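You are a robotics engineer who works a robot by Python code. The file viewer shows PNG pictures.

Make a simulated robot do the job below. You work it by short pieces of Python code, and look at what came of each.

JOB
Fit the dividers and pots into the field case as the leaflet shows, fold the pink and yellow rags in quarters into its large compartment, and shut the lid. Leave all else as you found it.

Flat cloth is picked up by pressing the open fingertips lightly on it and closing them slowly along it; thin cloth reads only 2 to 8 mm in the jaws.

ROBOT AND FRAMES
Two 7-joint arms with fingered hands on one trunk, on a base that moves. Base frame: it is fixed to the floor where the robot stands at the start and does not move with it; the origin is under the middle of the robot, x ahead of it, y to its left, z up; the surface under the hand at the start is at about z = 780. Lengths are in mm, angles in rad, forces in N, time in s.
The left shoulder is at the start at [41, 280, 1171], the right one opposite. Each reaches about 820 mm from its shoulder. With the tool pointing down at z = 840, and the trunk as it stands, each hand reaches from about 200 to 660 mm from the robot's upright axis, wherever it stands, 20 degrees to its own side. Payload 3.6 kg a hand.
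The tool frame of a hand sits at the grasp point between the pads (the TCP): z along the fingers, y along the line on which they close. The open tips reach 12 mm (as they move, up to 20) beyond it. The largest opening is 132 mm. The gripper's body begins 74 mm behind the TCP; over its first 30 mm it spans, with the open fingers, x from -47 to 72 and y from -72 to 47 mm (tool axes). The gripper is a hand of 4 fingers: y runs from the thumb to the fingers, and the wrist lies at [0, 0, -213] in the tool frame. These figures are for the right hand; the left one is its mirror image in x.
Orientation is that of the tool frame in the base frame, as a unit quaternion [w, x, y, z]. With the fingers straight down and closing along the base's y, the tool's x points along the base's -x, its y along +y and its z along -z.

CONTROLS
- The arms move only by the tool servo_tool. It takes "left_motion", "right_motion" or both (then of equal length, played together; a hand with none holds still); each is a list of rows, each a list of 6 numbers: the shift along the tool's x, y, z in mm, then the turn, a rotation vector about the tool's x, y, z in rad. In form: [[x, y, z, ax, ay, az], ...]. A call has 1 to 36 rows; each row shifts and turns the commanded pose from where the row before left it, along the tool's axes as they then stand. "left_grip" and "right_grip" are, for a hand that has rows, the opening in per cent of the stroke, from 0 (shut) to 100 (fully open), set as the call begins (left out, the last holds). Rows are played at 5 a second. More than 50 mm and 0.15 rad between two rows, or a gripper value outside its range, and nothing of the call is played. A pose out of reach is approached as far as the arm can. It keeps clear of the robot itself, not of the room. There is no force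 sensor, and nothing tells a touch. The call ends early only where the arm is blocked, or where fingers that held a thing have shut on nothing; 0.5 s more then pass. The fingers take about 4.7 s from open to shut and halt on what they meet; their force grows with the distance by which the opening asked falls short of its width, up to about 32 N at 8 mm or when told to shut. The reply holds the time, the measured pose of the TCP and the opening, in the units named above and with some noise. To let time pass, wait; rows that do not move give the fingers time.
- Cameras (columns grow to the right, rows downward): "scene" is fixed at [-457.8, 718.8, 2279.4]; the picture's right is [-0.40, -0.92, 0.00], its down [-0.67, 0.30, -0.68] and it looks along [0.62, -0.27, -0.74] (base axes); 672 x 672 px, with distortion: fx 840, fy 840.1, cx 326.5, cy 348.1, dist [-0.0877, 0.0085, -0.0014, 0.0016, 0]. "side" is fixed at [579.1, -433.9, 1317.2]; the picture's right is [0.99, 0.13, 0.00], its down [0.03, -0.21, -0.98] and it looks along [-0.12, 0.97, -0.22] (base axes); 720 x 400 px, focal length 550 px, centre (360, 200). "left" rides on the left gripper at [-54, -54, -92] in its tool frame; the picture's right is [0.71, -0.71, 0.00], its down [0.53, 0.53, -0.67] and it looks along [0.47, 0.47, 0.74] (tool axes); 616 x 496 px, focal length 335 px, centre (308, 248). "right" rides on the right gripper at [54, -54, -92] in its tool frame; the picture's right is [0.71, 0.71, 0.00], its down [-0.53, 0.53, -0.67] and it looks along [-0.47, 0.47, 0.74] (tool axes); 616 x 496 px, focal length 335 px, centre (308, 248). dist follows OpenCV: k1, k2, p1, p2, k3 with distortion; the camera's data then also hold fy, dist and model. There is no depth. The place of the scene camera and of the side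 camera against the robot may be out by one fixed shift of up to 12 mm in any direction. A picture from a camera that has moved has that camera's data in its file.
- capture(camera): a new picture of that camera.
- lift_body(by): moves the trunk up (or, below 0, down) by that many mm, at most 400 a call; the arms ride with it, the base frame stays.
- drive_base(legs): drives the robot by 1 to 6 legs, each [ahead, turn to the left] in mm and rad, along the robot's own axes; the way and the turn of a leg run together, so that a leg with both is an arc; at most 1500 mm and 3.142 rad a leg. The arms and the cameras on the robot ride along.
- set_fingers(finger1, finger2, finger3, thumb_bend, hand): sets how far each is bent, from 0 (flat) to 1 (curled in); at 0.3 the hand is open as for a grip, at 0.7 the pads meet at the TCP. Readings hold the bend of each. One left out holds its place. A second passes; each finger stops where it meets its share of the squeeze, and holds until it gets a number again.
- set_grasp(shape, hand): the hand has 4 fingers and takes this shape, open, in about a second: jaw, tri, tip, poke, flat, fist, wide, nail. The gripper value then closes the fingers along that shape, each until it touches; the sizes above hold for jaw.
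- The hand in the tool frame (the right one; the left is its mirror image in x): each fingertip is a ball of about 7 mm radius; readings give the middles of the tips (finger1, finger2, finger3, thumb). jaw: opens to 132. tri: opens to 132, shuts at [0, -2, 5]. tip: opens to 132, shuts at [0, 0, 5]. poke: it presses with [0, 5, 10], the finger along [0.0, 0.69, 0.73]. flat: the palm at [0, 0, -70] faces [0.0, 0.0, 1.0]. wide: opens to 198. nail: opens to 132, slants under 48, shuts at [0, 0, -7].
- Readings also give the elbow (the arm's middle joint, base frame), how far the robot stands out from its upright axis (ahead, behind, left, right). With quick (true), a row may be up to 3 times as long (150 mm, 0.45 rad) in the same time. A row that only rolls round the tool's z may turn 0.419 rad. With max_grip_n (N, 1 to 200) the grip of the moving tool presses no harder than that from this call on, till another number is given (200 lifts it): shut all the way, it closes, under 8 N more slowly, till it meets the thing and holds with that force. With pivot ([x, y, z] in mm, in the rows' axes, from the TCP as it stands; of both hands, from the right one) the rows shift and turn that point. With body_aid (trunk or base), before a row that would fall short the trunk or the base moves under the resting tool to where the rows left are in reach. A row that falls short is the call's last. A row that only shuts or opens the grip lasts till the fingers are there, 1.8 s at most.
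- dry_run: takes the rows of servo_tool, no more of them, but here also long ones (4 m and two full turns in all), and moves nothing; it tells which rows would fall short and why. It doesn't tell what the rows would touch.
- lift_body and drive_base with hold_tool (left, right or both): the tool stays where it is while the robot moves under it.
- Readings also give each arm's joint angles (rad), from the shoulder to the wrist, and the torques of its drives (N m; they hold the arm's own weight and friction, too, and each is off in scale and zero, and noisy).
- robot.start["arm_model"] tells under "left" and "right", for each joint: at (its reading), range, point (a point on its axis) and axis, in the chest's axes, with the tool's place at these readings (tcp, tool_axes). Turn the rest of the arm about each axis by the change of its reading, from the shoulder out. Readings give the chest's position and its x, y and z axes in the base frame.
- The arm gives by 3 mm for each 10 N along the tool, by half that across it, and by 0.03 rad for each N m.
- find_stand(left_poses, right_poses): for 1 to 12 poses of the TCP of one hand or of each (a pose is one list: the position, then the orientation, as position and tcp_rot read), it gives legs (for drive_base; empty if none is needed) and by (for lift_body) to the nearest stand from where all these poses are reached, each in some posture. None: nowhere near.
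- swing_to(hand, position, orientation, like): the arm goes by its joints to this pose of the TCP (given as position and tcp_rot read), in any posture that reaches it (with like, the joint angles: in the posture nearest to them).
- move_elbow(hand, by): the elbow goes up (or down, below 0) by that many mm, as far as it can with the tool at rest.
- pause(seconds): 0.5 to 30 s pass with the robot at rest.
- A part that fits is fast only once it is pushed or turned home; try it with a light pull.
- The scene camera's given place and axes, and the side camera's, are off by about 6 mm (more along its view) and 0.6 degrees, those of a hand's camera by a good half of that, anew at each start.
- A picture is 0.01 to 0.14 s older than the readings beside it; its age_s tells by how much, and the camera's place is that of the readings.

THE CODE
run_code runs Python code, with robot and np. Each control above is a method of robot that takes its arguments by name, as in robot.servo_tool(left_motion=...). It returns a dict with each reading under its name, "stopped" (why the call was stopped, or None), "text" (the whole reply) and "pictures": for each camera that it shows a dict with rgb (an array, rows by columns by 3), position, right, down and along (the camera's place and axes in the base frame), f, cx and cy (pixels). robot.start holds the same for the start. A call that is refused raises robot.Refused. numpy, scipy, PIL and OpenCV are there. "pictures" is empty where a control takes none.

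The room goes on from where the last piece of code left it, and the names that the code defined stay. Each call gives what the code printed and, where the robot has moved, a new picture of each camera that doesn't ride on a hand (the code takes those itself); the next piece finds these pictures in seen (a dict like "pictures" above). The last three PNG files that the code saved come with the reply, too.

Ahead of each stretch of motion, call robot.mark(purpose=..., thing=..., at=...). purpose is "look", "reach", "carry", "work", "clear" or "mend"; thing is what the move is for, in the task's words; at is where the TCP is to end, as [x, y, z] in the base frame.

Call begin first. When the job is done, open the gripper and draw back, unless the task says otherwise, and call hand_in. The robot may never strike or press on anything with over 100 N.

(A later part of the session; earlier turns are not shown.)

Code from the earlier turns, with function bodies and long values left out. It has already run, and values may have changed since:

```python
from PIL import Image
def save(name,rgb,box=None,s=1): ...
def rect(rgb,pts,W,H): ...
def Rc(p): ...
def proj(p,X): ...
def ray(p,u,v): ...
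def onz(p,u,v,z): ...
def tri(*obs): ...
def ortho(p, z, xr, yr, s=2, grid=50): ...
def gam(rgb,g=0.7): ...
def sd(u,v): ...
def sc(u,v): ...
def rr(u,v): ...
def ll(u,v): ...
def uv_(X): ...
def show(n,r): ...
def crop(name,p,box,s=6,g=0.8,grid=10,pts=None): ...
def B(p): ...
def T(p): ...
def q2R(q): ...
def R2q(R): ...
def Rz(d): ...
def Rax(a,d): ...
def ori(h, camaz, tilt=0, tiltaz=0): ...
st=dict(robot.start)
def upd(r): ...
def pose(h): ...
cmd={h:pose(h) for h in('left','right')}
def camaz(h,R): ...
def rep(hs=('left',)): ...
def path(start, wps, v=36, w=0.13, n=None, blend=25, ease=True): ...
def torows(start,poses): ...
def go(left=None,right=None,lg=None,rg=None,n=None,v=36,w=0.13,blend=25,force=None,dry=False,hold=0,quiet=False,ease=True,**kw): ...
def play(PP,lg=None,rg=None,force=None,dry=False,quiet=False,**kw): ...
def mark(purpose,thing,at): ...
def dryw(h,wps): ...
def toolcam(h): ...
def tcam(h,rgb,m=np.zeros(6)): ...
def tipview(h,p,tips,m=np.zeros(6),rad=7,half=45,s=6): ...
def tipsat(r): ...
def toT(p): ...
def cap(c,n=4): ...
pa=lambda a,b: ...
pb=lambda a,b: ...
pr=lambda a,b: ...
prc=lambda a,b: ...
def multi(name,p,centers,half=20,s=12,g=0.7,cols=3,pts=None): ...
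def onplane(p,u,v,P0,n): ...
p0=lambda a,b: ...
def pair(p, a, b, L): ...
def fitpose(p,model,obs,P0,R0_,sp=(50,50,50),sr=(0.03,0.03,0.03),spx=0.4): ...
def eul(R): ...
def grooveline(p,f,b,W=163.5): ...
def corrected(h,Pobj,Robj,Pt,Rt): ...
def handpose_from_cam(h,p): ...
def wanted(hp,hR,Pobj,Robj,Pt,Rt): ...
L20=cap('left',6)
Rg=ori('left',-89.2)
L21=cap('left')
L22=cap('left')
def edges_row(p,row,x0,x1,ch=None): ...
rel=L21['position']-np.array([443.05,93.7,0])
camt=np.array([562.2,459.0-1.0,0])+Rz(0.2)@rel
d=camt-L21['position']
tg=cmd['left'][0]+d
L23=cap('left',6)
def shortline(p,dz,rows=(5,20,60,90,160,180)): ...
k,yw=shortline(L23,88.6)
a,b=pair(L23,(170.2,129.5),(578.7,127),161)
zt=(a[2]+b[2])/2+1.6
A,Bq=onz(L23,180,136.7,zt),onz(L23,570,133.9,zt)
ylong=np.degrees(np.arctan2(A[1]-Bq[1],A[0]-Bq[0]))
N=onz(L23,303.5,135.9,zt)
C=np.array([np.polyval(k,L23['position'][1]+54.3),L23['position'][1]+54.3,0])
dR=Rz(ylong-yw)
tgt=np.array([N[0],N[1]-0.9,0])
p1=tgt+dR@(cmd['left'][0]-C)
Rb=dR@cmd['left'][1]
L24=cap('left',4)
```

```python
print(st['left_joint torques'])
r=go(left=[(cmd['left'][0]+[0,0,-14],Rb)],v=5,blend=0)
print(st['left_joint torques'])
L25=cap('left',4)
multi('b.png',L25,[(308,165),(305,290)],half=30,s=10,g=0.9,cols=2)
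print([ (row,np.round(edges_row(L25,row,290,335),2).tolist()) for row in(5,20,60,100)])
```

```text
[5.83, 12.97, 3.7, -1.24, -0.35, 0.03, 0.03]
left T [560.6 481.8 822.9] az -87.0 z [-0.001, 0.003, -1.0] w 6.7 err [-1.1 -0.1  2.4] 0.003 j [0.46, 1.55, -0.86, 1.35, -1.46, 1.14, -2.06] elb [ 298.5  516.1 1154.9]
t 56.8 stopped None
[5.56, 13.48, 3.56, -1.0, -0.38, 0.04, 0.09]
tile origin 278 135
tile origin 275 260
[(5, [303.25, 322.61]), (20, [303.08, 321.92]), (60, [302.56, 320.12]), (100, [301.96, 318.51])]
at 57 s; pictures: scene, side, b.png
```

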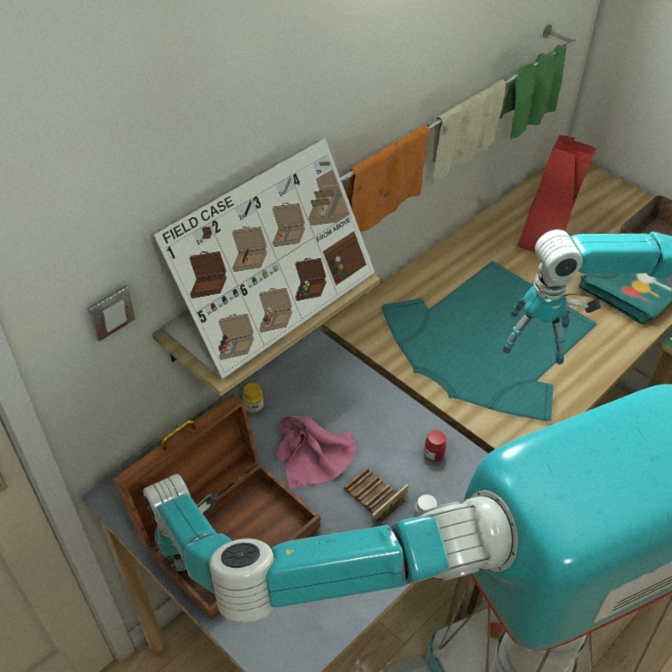

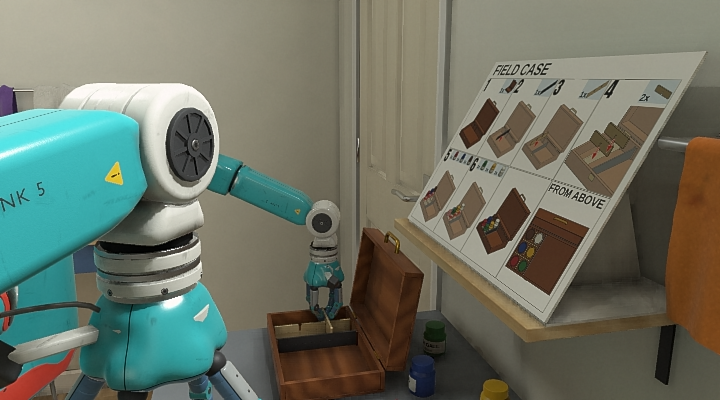

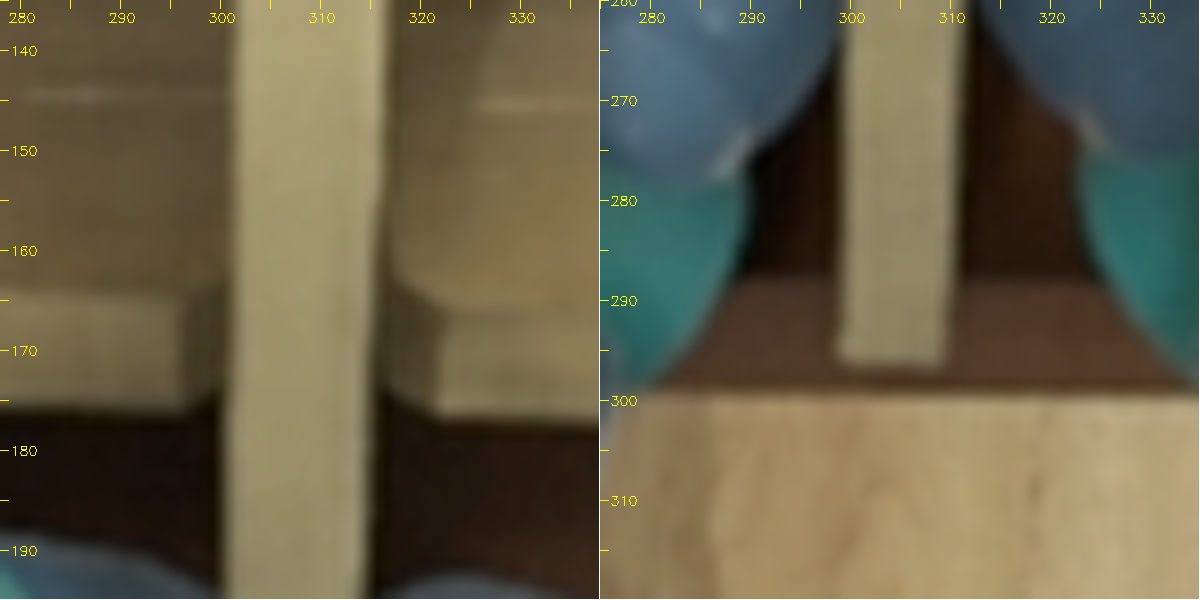

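```python
r=go(left=[(cmd['left'][0]+[0,0,-12.5],Rb)],v=5,blend=0)
print(st['left_joint torques'])
L26=cap('left',4)
multi('b.png',L26,[(308,175),(305,295)],half=30,s=10,g=0.9,cols=2)
save('a.png',gam(L26['rgb'],0.7),None,2)
print(L26['position'],cmd['left'][0])
```

```text
left T [560.9 481.6 812.8] az -87.0 z [0.002, 0.003, -1.0] w 6.8 err [-0.8 -0.4  4.8] 0.004 j [0.46, 1.53, -0.87, 1.33, -1.47, 1.12, -2.06] elb [ 300.4  515.3 1148.1]
t 57.8 stopped None
[4.6, 11.1, 2.22, -1.18, -0.46, -0.14, 0.03]
tile origin 278 145
tile origin 275 265
[565.3 404.4 904.9] [561.7 482.  808. ]
at 58 s; pictures: scene, side, b.png, a.png
```

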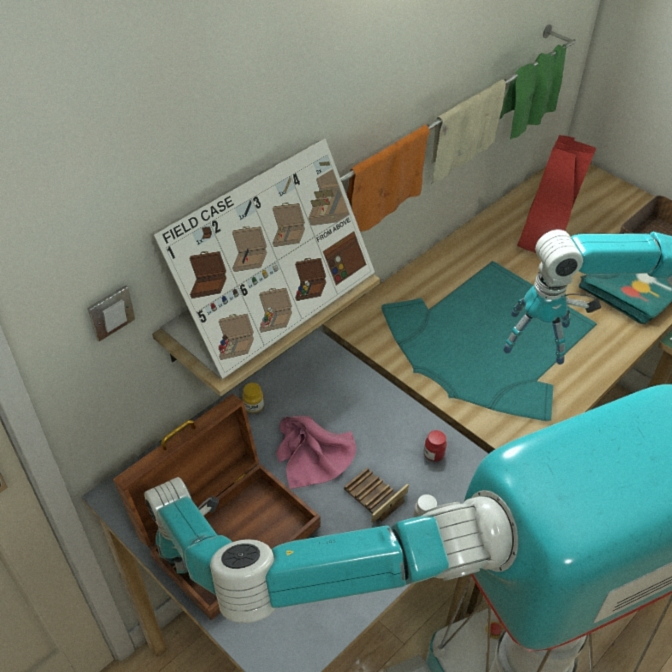

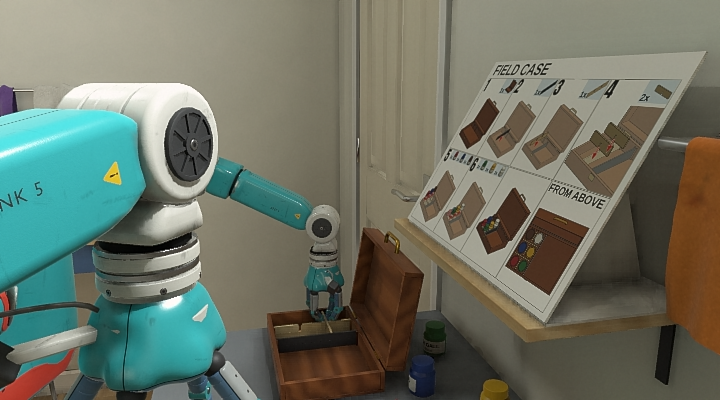

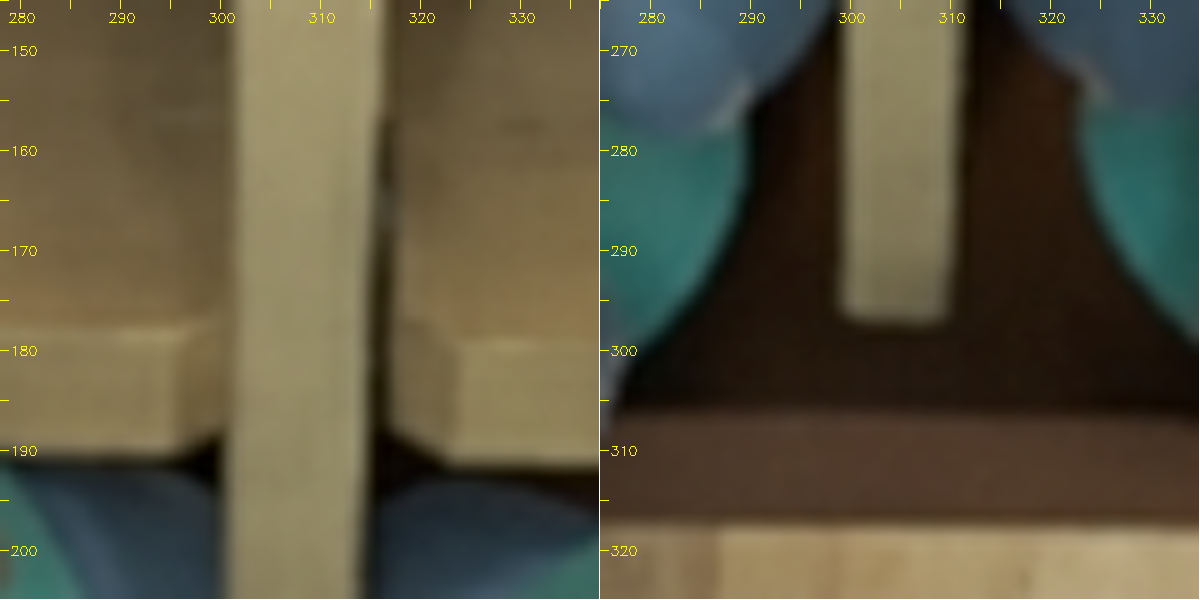

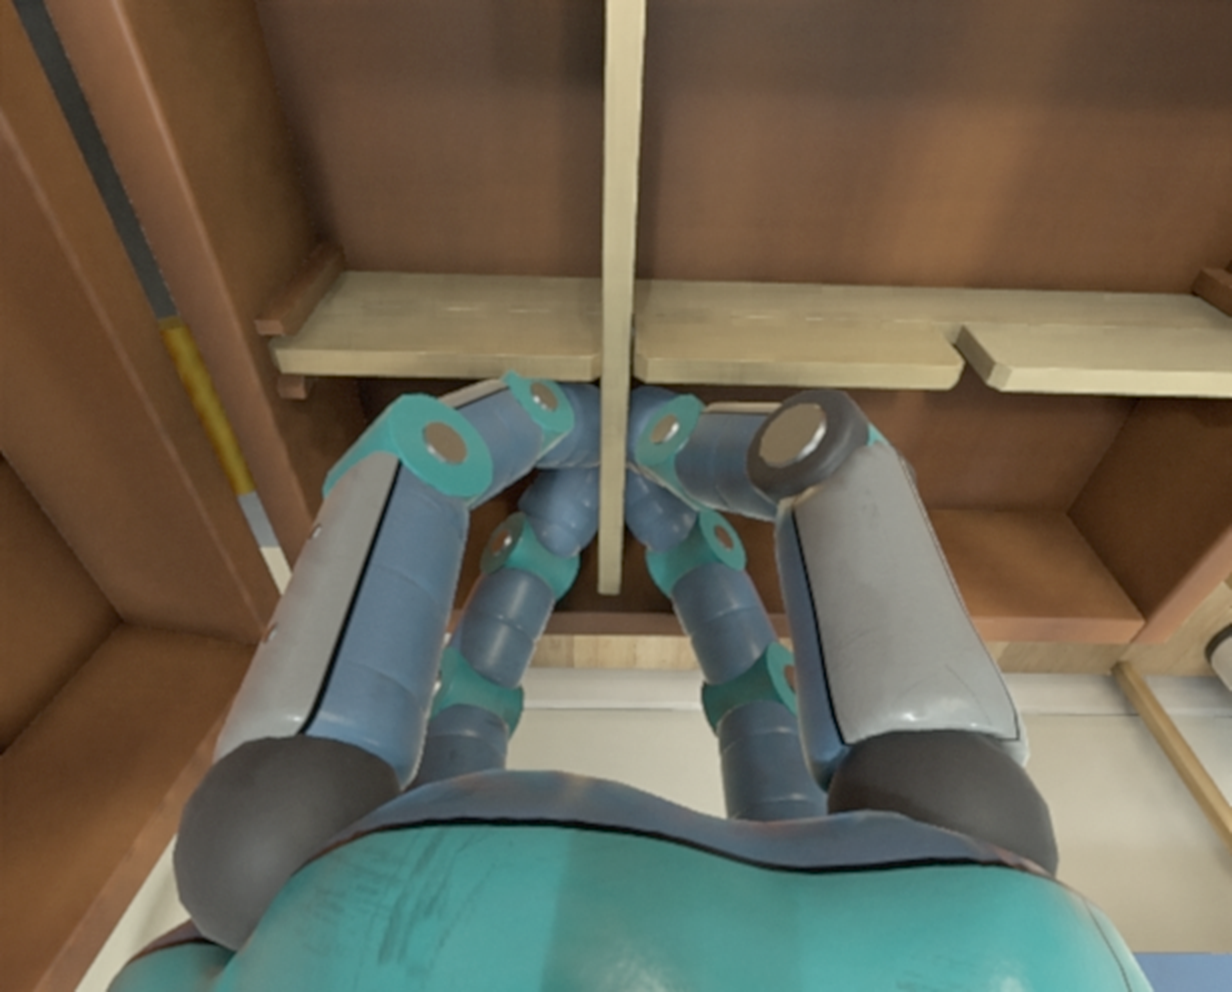

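```python
mark('clear','short divider',(561,482,880))
r=go(left=[(cmd['left'][0]+[0,0,3],Rb)],n=2,lg=11,hold=1,quiet=True)
r=go(left=[((558,478,880),Rb)],v=30)
L27=cap('left',4)
mark('reach','second short divider',(382,115,811))
Rg=ori('left',-88.8)
r=go(left=[((400,150,885),Rg),((382.2,114.9,870),Rg),((382.2,114.9,835),Rg)],v=40,lg=20,blend=15)
L28=cap('left',4)
save('a.png',gam(L27['rgb'],0.7),None,2);save('b.png',gam(L28['rgb'],0.8),None,2)
print(shortline(L28,L28['position'][2]-813.5,rows=(20,60,90,130,160,230)),L28['position'])
```

```text
left T [557.3 478.  881.9] az -87.0 z [-0.001, 0.003, -1.0] w 14.2 err [-0.7  0.   1.9] 0.003 j [0.48, 1.67, -0.82, 1.45, -1.4, 1.22, -2.04] elb [ 287.   522.4 1192. ]
t 60.2 stopped None
left T [381.6 115.1 836.3] az -88.9 z [0.0, 0.0, -1.0] w 27.9 err [-0.6  0.2  1.3] 0.002 j [0.77, 1.03, -1.04, 2.27, -2.0, 1.58, -0.66] elb [ 383.3  404.2 1059.9]
t 63.2 stopped None
res [-0.03, 0.03, -0.02, 0.02, 0.02, -0.02]
(array([ -0. , 382.7]), np.float64(0.5421276569319263)) [383.7  37.9 928.6]
at 63 s; pictures: scene, side, a.png, b.png
```

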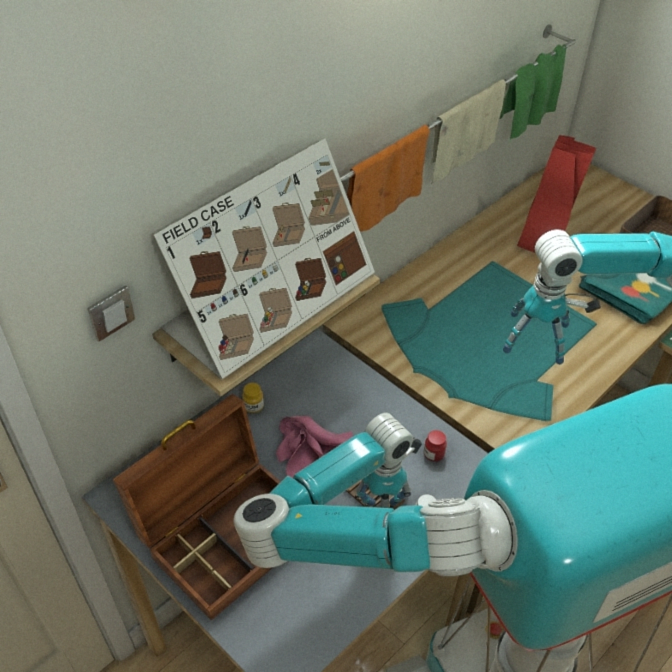

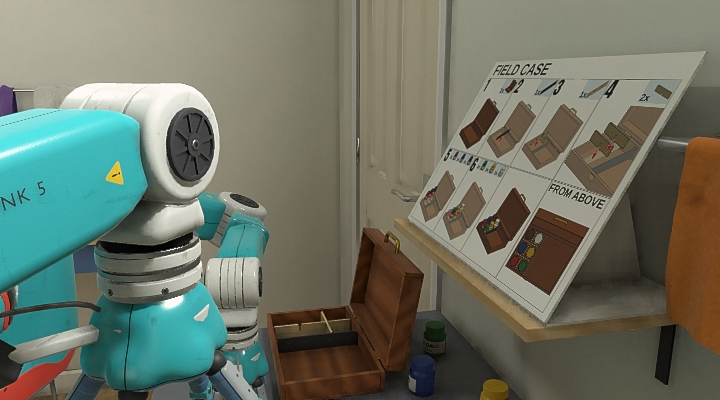

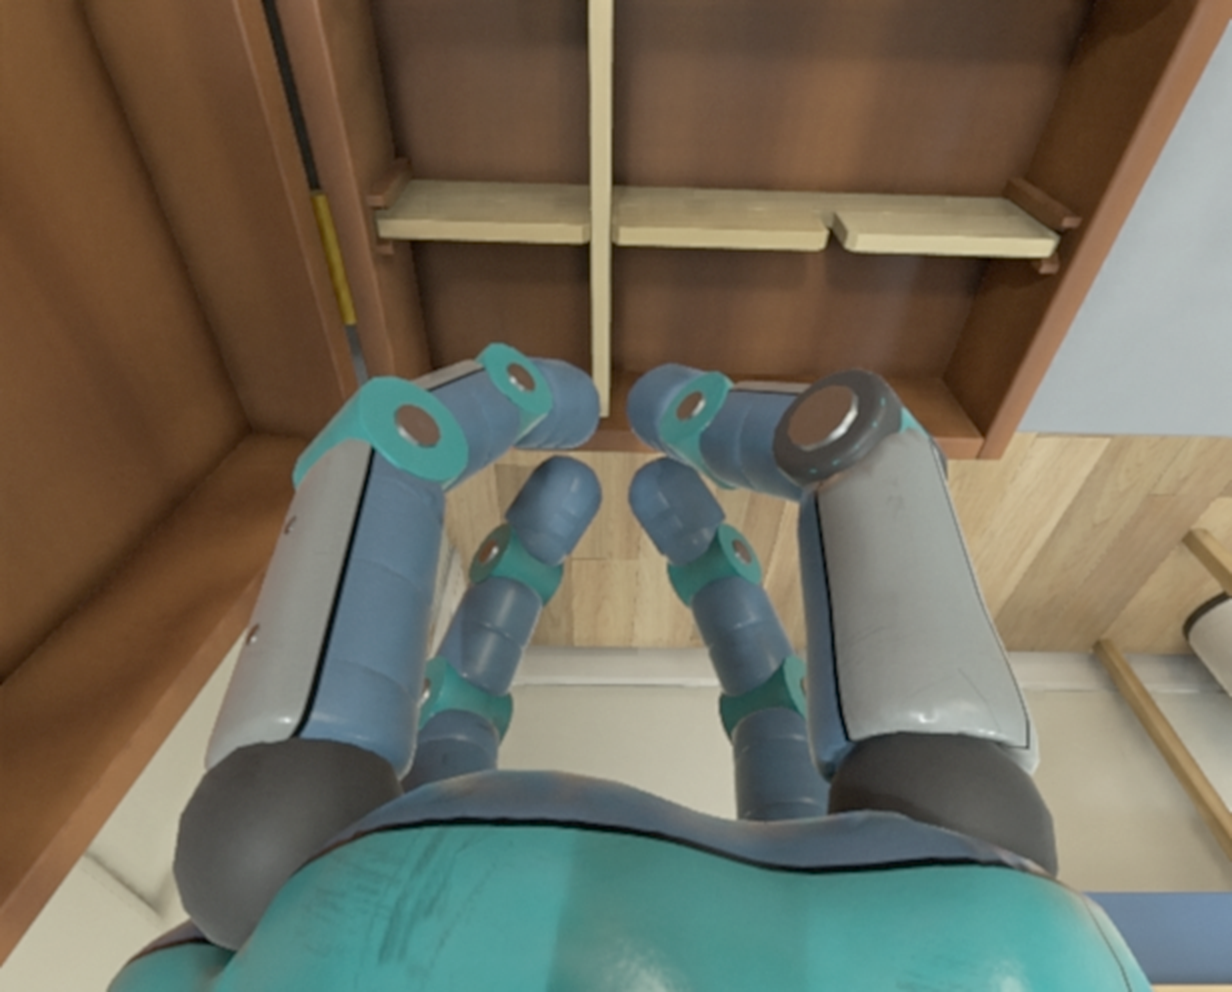

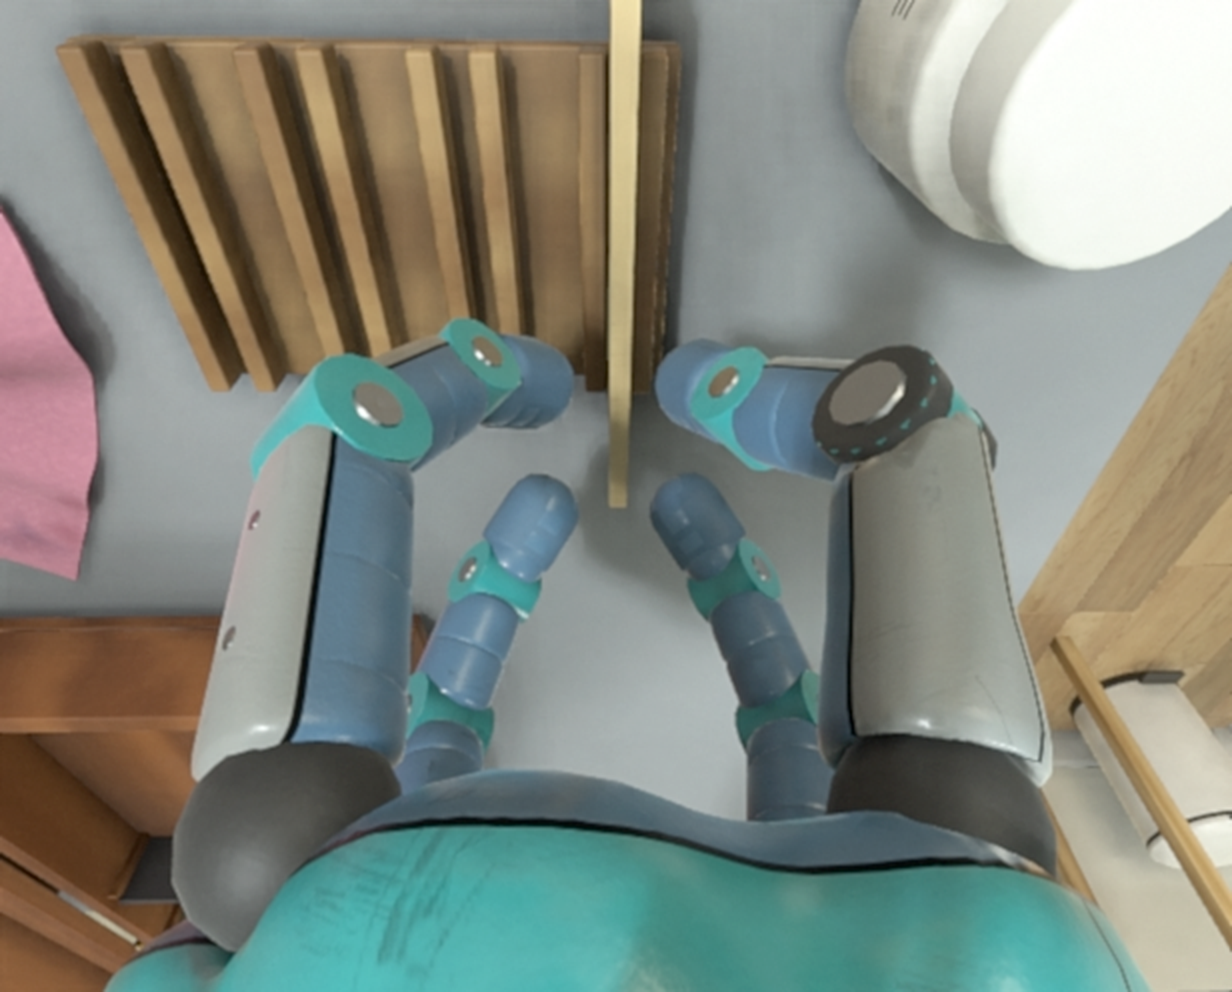

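```python
Rg=ori('left',-89.1)
r=go(left=[((381.6,114.9,810),Rg)],v=20)
L29=cap('left')
r=go(left=[cmd['left']],lg=0,force=25,hold=1)
L30=cap('left')
k0,yw0=shortline(L30,88.6); print(yw0,L30['position'],np.round(L30['along'],4).tolist())
mark('carry','second short divider',(506.6,481,812))
dR=Rz(1.2-yw0); Rb=dR@Rg
tg=np.array([506.6,480.0,851.5])
r=go(left=[((382,115,880),Rg),((tg[0]-10,tg[1]-25,885),Rb),(tg,Rb)],v=34)
L31=cap('left',6)
save('a.png',gam(L31['rgb'],0.7),None,2)
multi('b.png',L31,[(308,130),(175,130),(440,130),(305,290),(45,130)],half=20,s=12,g=0.9,cols=3)
ims=[crop(None,p,(290,275,325,310),10) for p in(L21,L22,L29,L30)]; Image.fromarray(np.hstack(ims)).save('c.png')
k,yw=shortline(L31,88.6); print('yaw',yw,'u at 458.3',np.polyval(k,458.3),L31['position'])
```

```text
left T [380.9 114.8 811.9] az -88.9 z [0.002, -0.001, -1.0] w 27.9 err [-0.7 -0.1  1.9] 0.004 j [0.74, 1.01, -1.07, 2.24, -2.07, 1.54, -0.68] elb [ 378.   404.  1047.8]
t 64.1 stopped None
left T [381.  114.9 812.1] az -88.9 z [0.002, -0.001, -1.0] w 7.8 err [-0.6  0.   2.1] 0.004 j [0.74, 1.01, -1.07, 2.24, -2.07, 1.54, -0.68] elb [ 378.   404.  1047.8]
t 65.9 stopped None
res [-0.0, -0.01, 0.01, 0.02, -0.0, -0.01]
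-0.8813098995231211 [383.1  37.9 904.5] [-0.0112, 0.6686, -0.7435]
left T [505.7 480.2 853.8] az -87.1 z [-0.001, 0.005, -1.0] w 7.8 err [-0.9  0.2  2.3] 0.006 j [0.34, 1.79, -0.88, 1.65, -1.36, 1.0, -1.98] elb [ 263.4  531.  1219. ]
t 69.9 stopped None
tile origin 288 110
tile origin 155 110
tile origin 420 110
tile origin 285 270
tile origin 25 110
res [0.01, 0.01, -0.01, -0.02, 0.02, -0.01]
yaw 0.6332831034726615 u at 458.3 506.70221882479063 [510.2 402.6 945.4]
at 70 s; pictures: scene, side, a.png, b.png, c.png
```

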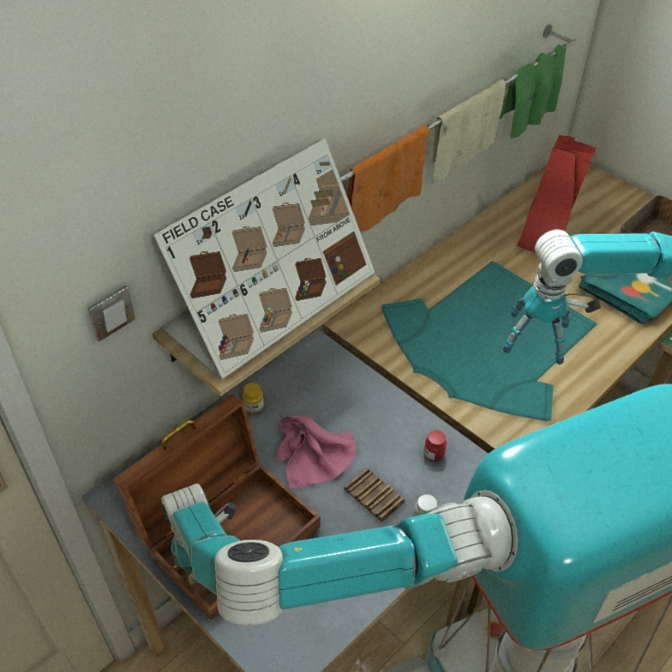

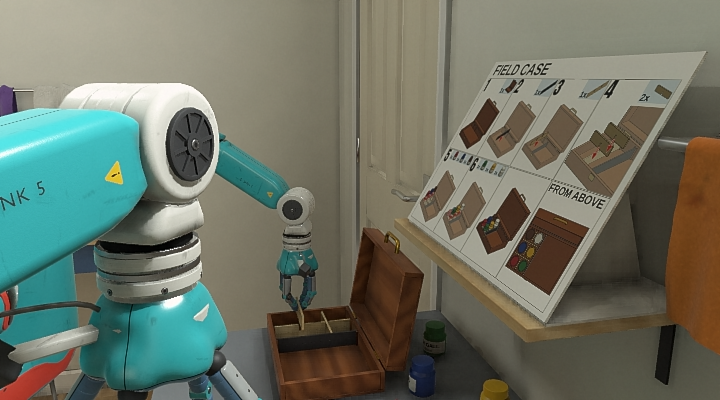

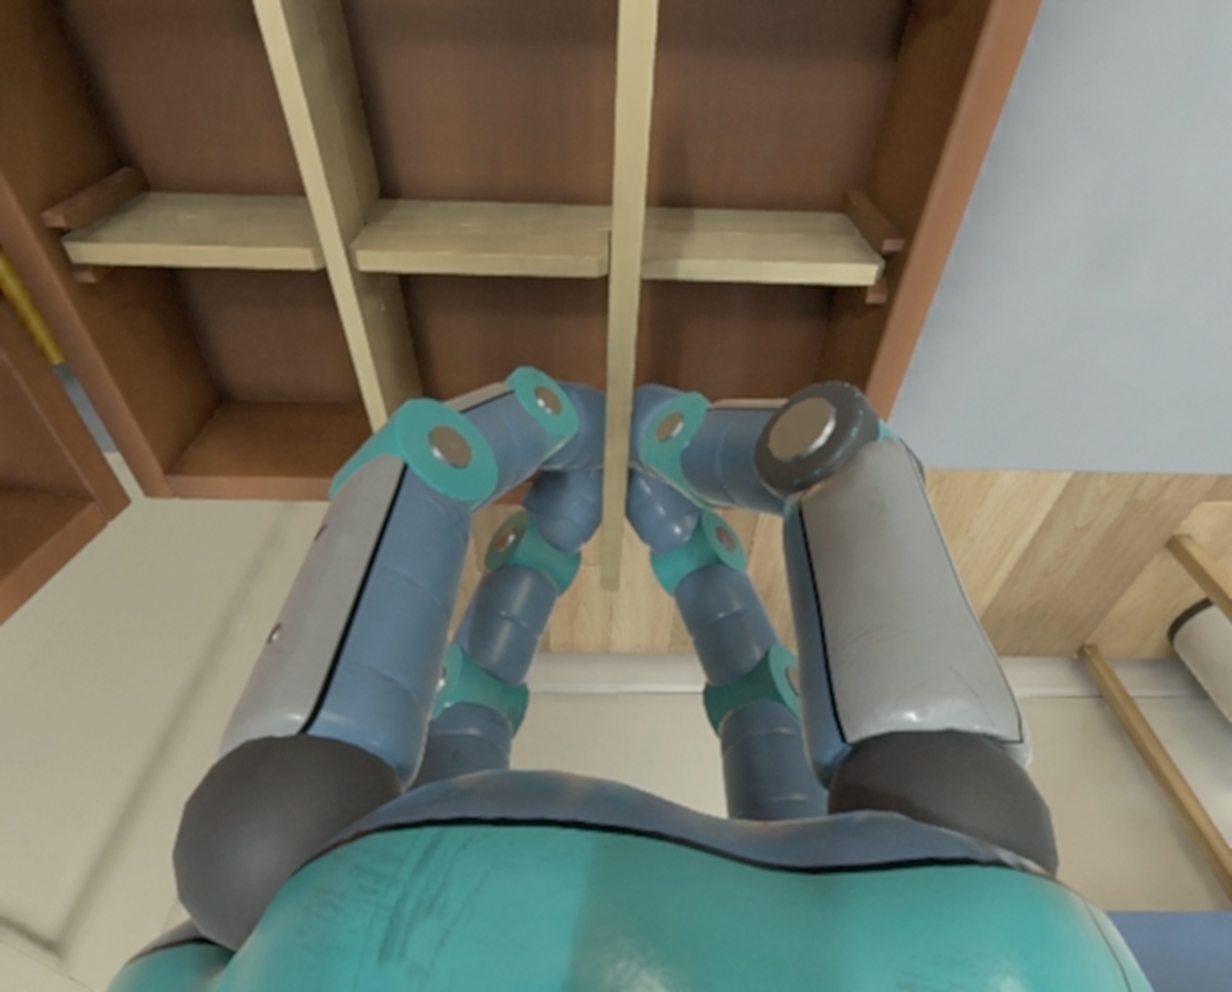

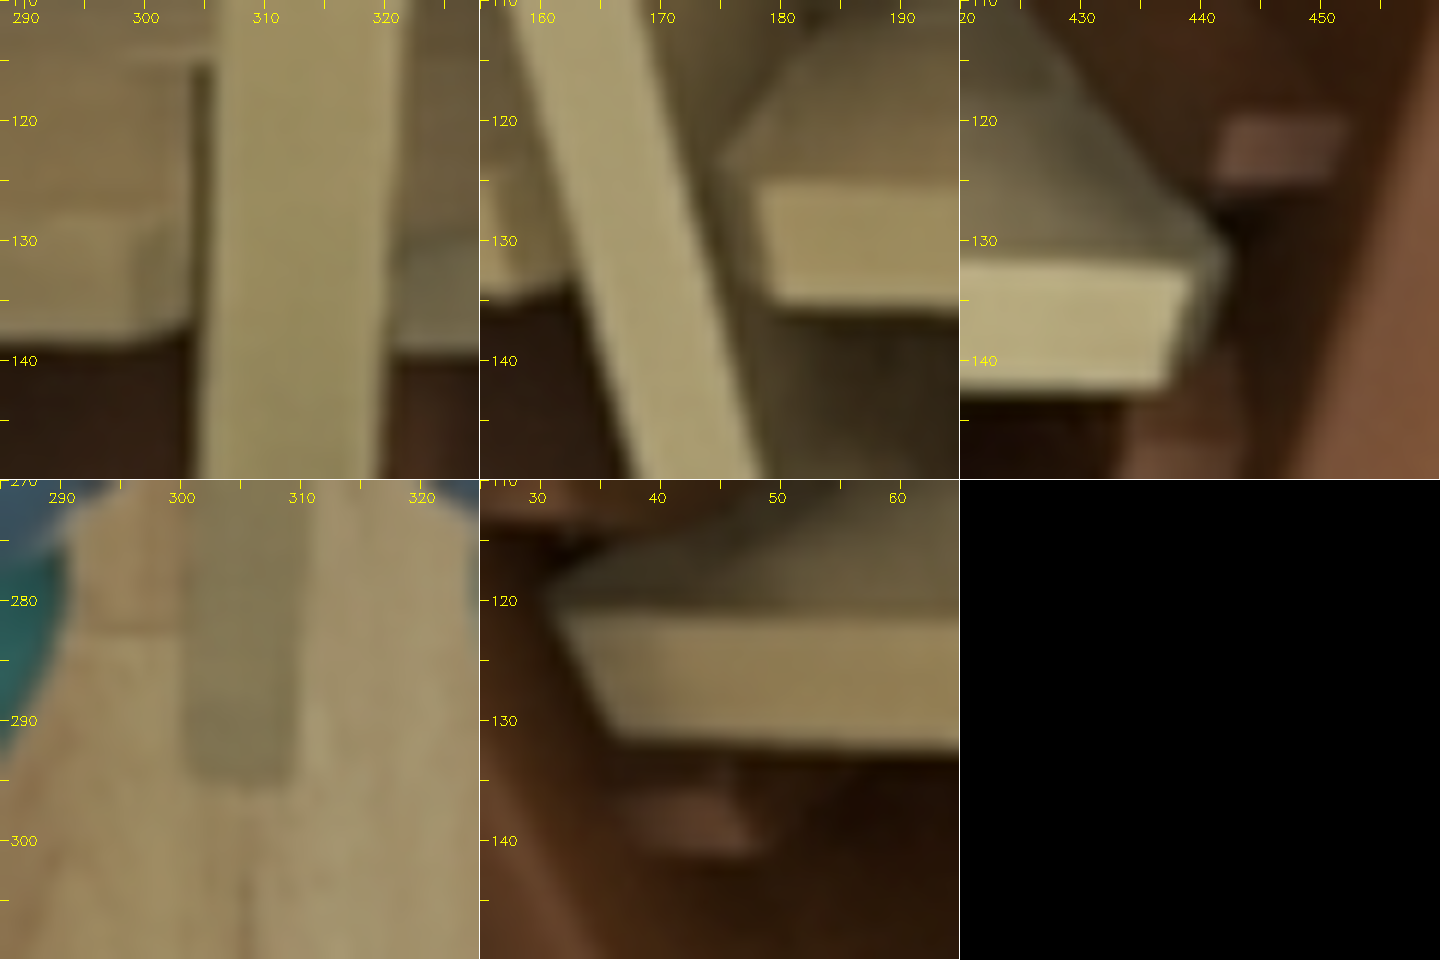

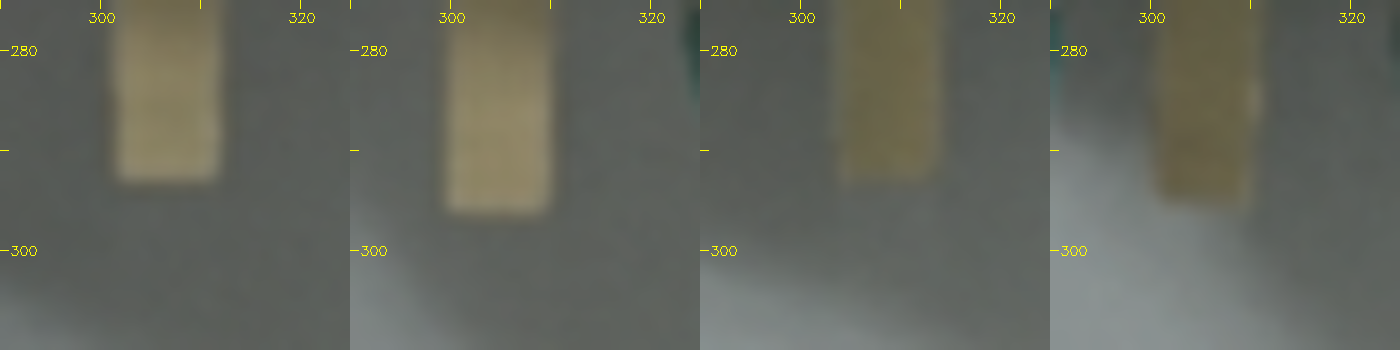

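```python
a,b=pair(L31,(30.5,119),(442.5,130.3),161); zt=(a[2]+b[2])/2+1.6; print(a,b,zt)
A,Bq=onz(L31,45,126.5,zt),onz(L31,432,137.3,zt); ylong=np.degrees(np.arctan2(A[1]-Bq[1],A[0]-Bq[0])); print('long yaw',ylong)
N=onz(L31,309.7,133.7,zt); print('notch',N)
C=np.array([np.polyval(k,L31['position'][1]+54.3),L31['position'][1]+54.3,0]); print(C)
D2=cap('side',8)
crop('a.png',D2,(275,275,345,355),14,0.9,pts=proj(D2,np.array([[507,404,z] for z in range(820,860,5)])+[-4,0,0]))
print([ (row,np.round(edges_row(L31,row,290,335),2).tolist()) for row in(5,20,60,90,160,180)])
print([ (row,np.round(edges_row(L23,row,290,335),2).tolist()) for row in(5,20,60,90,160,180)])
```

```text
[615.8 458.7 814.5] [454.9 454.1 817.6] 817.6874990986718
long yaw 1.1359537279361798
notch [506.7 457.9 817.7]
[506.7 456.9   0. ]
[(5, [309.57, 328.68]), (20, [308.97, 327.81]), (60, [307.75, 325.21]), (90, [306.81, 323.28]), (160, [304.38, 318.58]), (180, [303.73, 317.43])]
[(5, [303.47, 322.85]), (20, [303.29, 322.35]), (60, [302.67, 320.41]), (90, [302.31, 318.9]), (160, [301.11, 315.56]), (180, [300.99, 314.73])]
at 70 s; pictures: a.png
```

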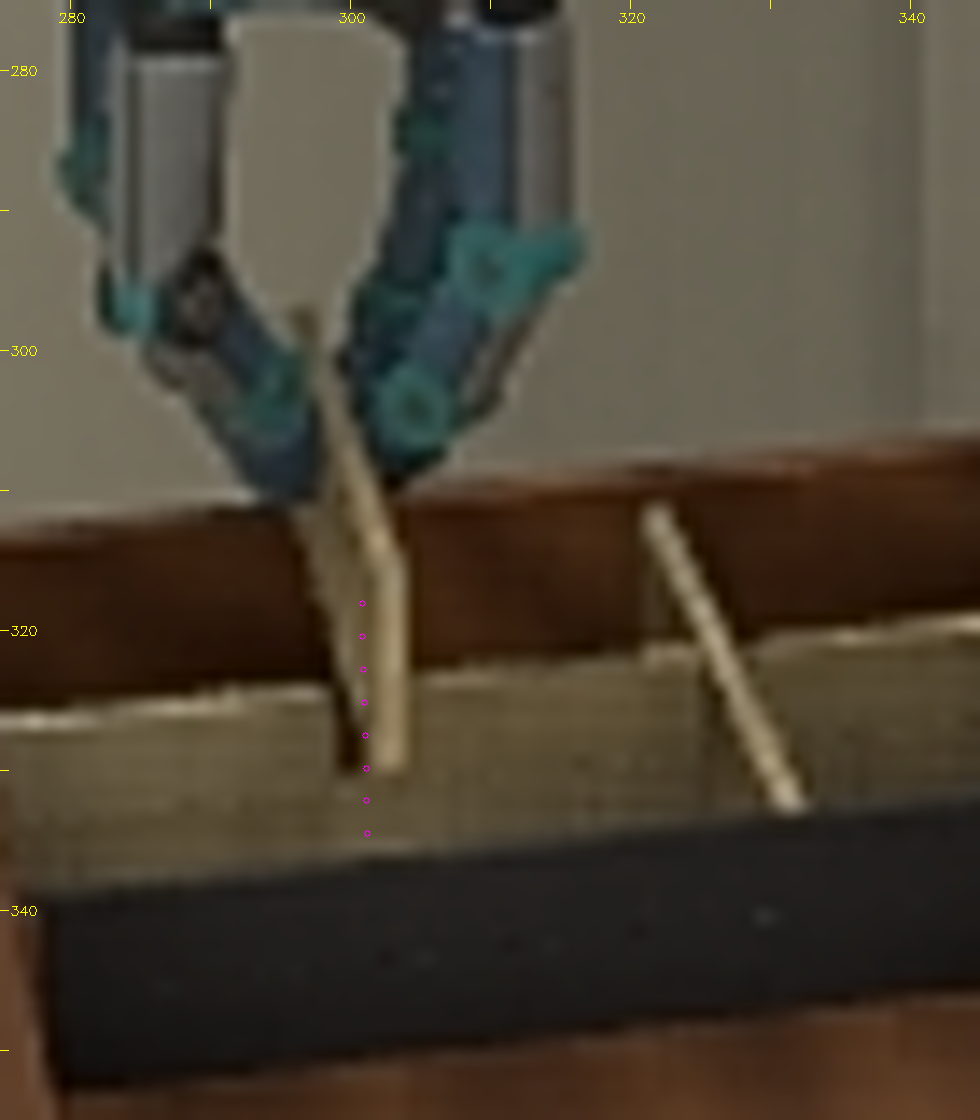

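```python
a=D2['rgb'].astype(float).mean(2)
xs=[]
for row in range(316,330):
    g=np.diff(a[row,299:308]); i=np.argmin(g); lo=max(i-1,0); w=np.clip(-g[lo:i+2],0,None); xr=300+np.sum(w*np.arange(lo,lo+len(w)))/w.sum()
    i=np.argmax(g); lo=max(i-1,0); w=np.clip(g[lo:i+2],0,None); xl=300+np.sum(w*np.arange(lo,lo+len(w)))/w.sum()
    xs.append((row,xl,xr))
xs=np.array(xs); print(np.round(xs,2).tolist()); print(np.polyfit(xs[1:,0],xs[1:,1],1)[0],np.polyfit(xs[1:,0],xs[1:,2],1)[0])
q=proj(D2,np.array([[507,404,855],[507,404,825.]])); print((q[1,0]-q[0,0])/(q[1,1]-q[0,1]))
print(st['left_fingertips'])
```

```text
[[316.0, 302.13, 304.04], [317.0, 302.07, 304.02], [318.0, 302.12, 304.02], [319.0, 302.21, 304.03], [320.0, 302.22, 304.04], [321.0, 302.21, 304.05], [322.0, 302.16, 304.06], [323.0, 302.0, 303.96], [324.0, 300.0, 304.01], [325.0, 300.0, 303.99], [326.0, 301.69, 304.0], [327.0, 301.33, 304.0], [328.0, 301.45, 303.86], [329.0, 301.41, 303.74]]
-0.10449122090705361 -0.01583061227037909
0.024151824043019004
[[-6.4, -0.2, 4.3], [-0.8, 9.0, 3.5], [8.0, 1.1, 5.0], [0.7, -8.1, 2.9]]
at 70 s; pictures: none, as the robot has not moved
```

```python
C[2]=L31['position'][2]-88.6
dR=Rz(ylong-yw)@Rax([0,1,0],-2.2); tgt=np.array([N[0],N[1]-0.9,C[2]])
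p1=tgt+dR@(cmd['left'][0]-C); Rb=dR@cmd['left'][1]; print(p1)
mark('work','second short divider',(p1[0],p1[1],812))
r=go(left=[(p1+[0,0,-2.5],Rb)],n=2,quiet=True)
r=go(left=[(p1+[0,0,-8.2],Rb),(p1+[0,0.8,-9.2],Rb),(p1+[0,0.8,-18],Rb)],v=4,blend=0)
L32=cap('left',4)
multi('b.png',L32,[(308,150),(305,290)],half=30,s=10,g=0.9,cols=2)
print(shortline(L32,88.6),L32['position'],st['left_joint torques'])
```

```text
[506.6 480.1 851.5]
left T [504.9 480.1 836.1] az -86.5 z [0.035, 0.0, -0.999] w 7.8 err [-1.6 -0.9  2.6] 0.004 j [0.31, 1.78, -0.9, 1.66, -1.39, 0.92, -1.95] elb [ 262.9  532.1 1212.9]
t 71.9 stopped None
tile origin 278 120
tile origin 275 260
res [0.02, -0.0, -0.0, -0.02, 0.03, -0.01]
(array([ -0. , 516.4]), np.float64(1.2637278112786208)) [507.1 403.1 928.2] [3.81, 13.28, 3.22, -1.41, -0.28, 0.01, 0.06]
at 72 s; pictures: scene, side, b.png
```

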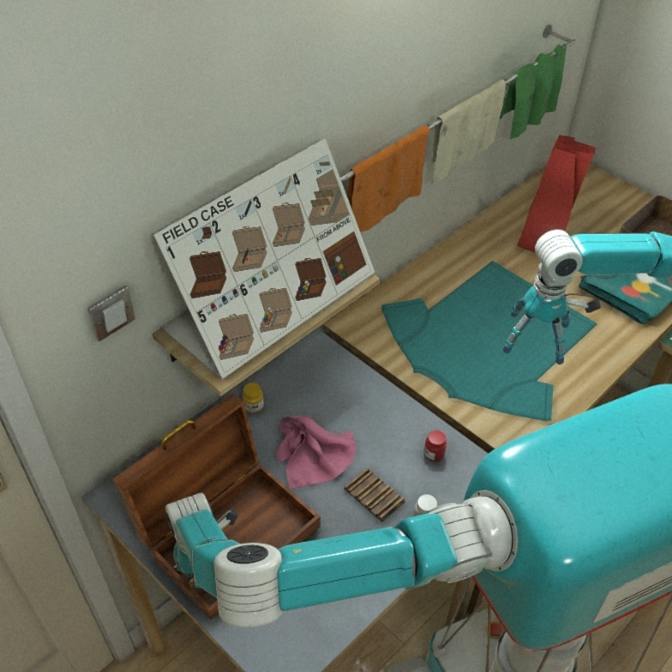

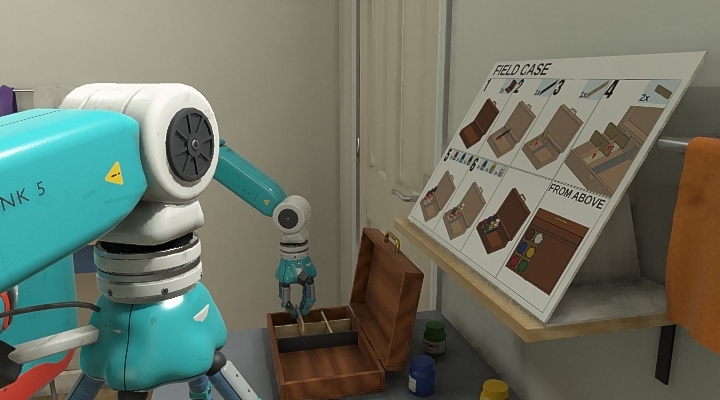

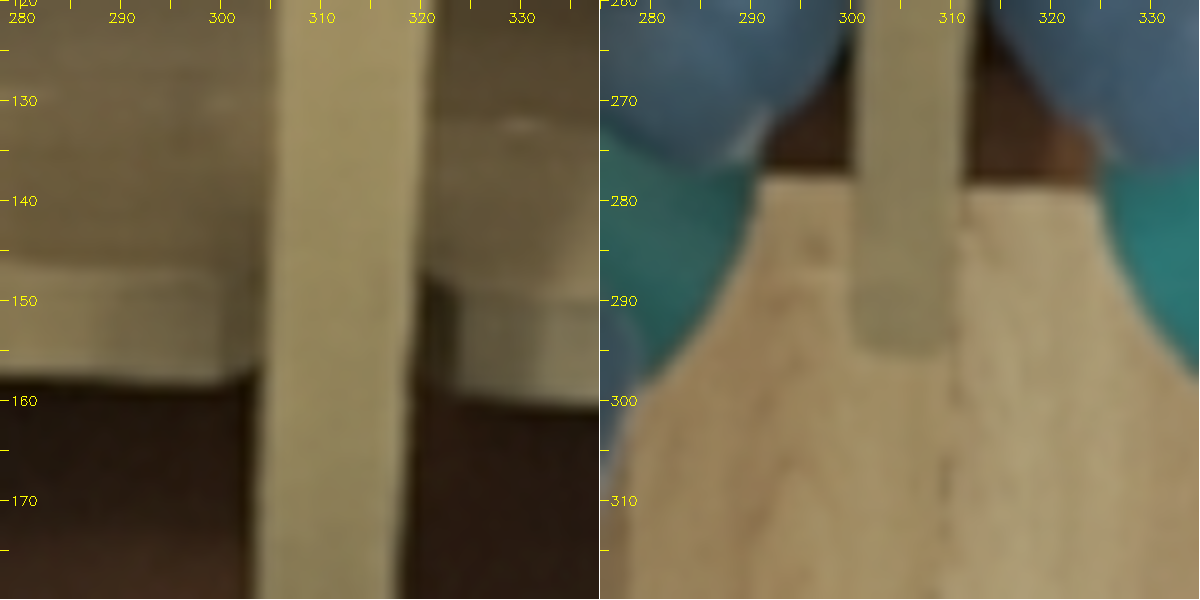

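```python
r=go(left=[(cmd['left'][0]+[0,0,-14],Rb)],v=5,blend=0)
e=pose('left')[0]-cmd['left'][0]
if e[2]<3.8:
    r=go(left=[(cmd['left'][0]+[0,0,-12],Rb)],v=5,blend=0)
L33=cap('left',4)
multi('b.png',L33,[(308,175),(305,295)],half=30,s=10,g=0.9,cols=2)
save('a.png',gam(L33['rgb'],0.7),None,2)
print(st['left_joint torques'])
```

```text
left T [505.3 480.  822.6] az -86.4 z [0.034, 0.003, -0.999] w 7.8 err [-1.3 -0.9  3.1] 0.005 j [0.3, 1.75, -0.9, 1.64, -1.41, 0.9, -1.94] elb [ 266.  532. 1203.]
t 72.9 stopped None
left T [504.8 479.8 813.6] az -86.5 z [0.039, 0.003, -0.999] w 7.8 err [-1.7 -1.2  6.1] 0.003 j [0.3, 1.72, -0.91, 1.62, -1.43, 0.9, -1.94] elb [ 267.4  532.8 1196. ]
t 73.9 stopped None
tile origin 278 145
tile origin 275 265
[3.0, 11.49, 2.06, -0.9, -0.26, 0.02, 0.07]
at 74 s; pictures: scene, side, b.png, a.png
```

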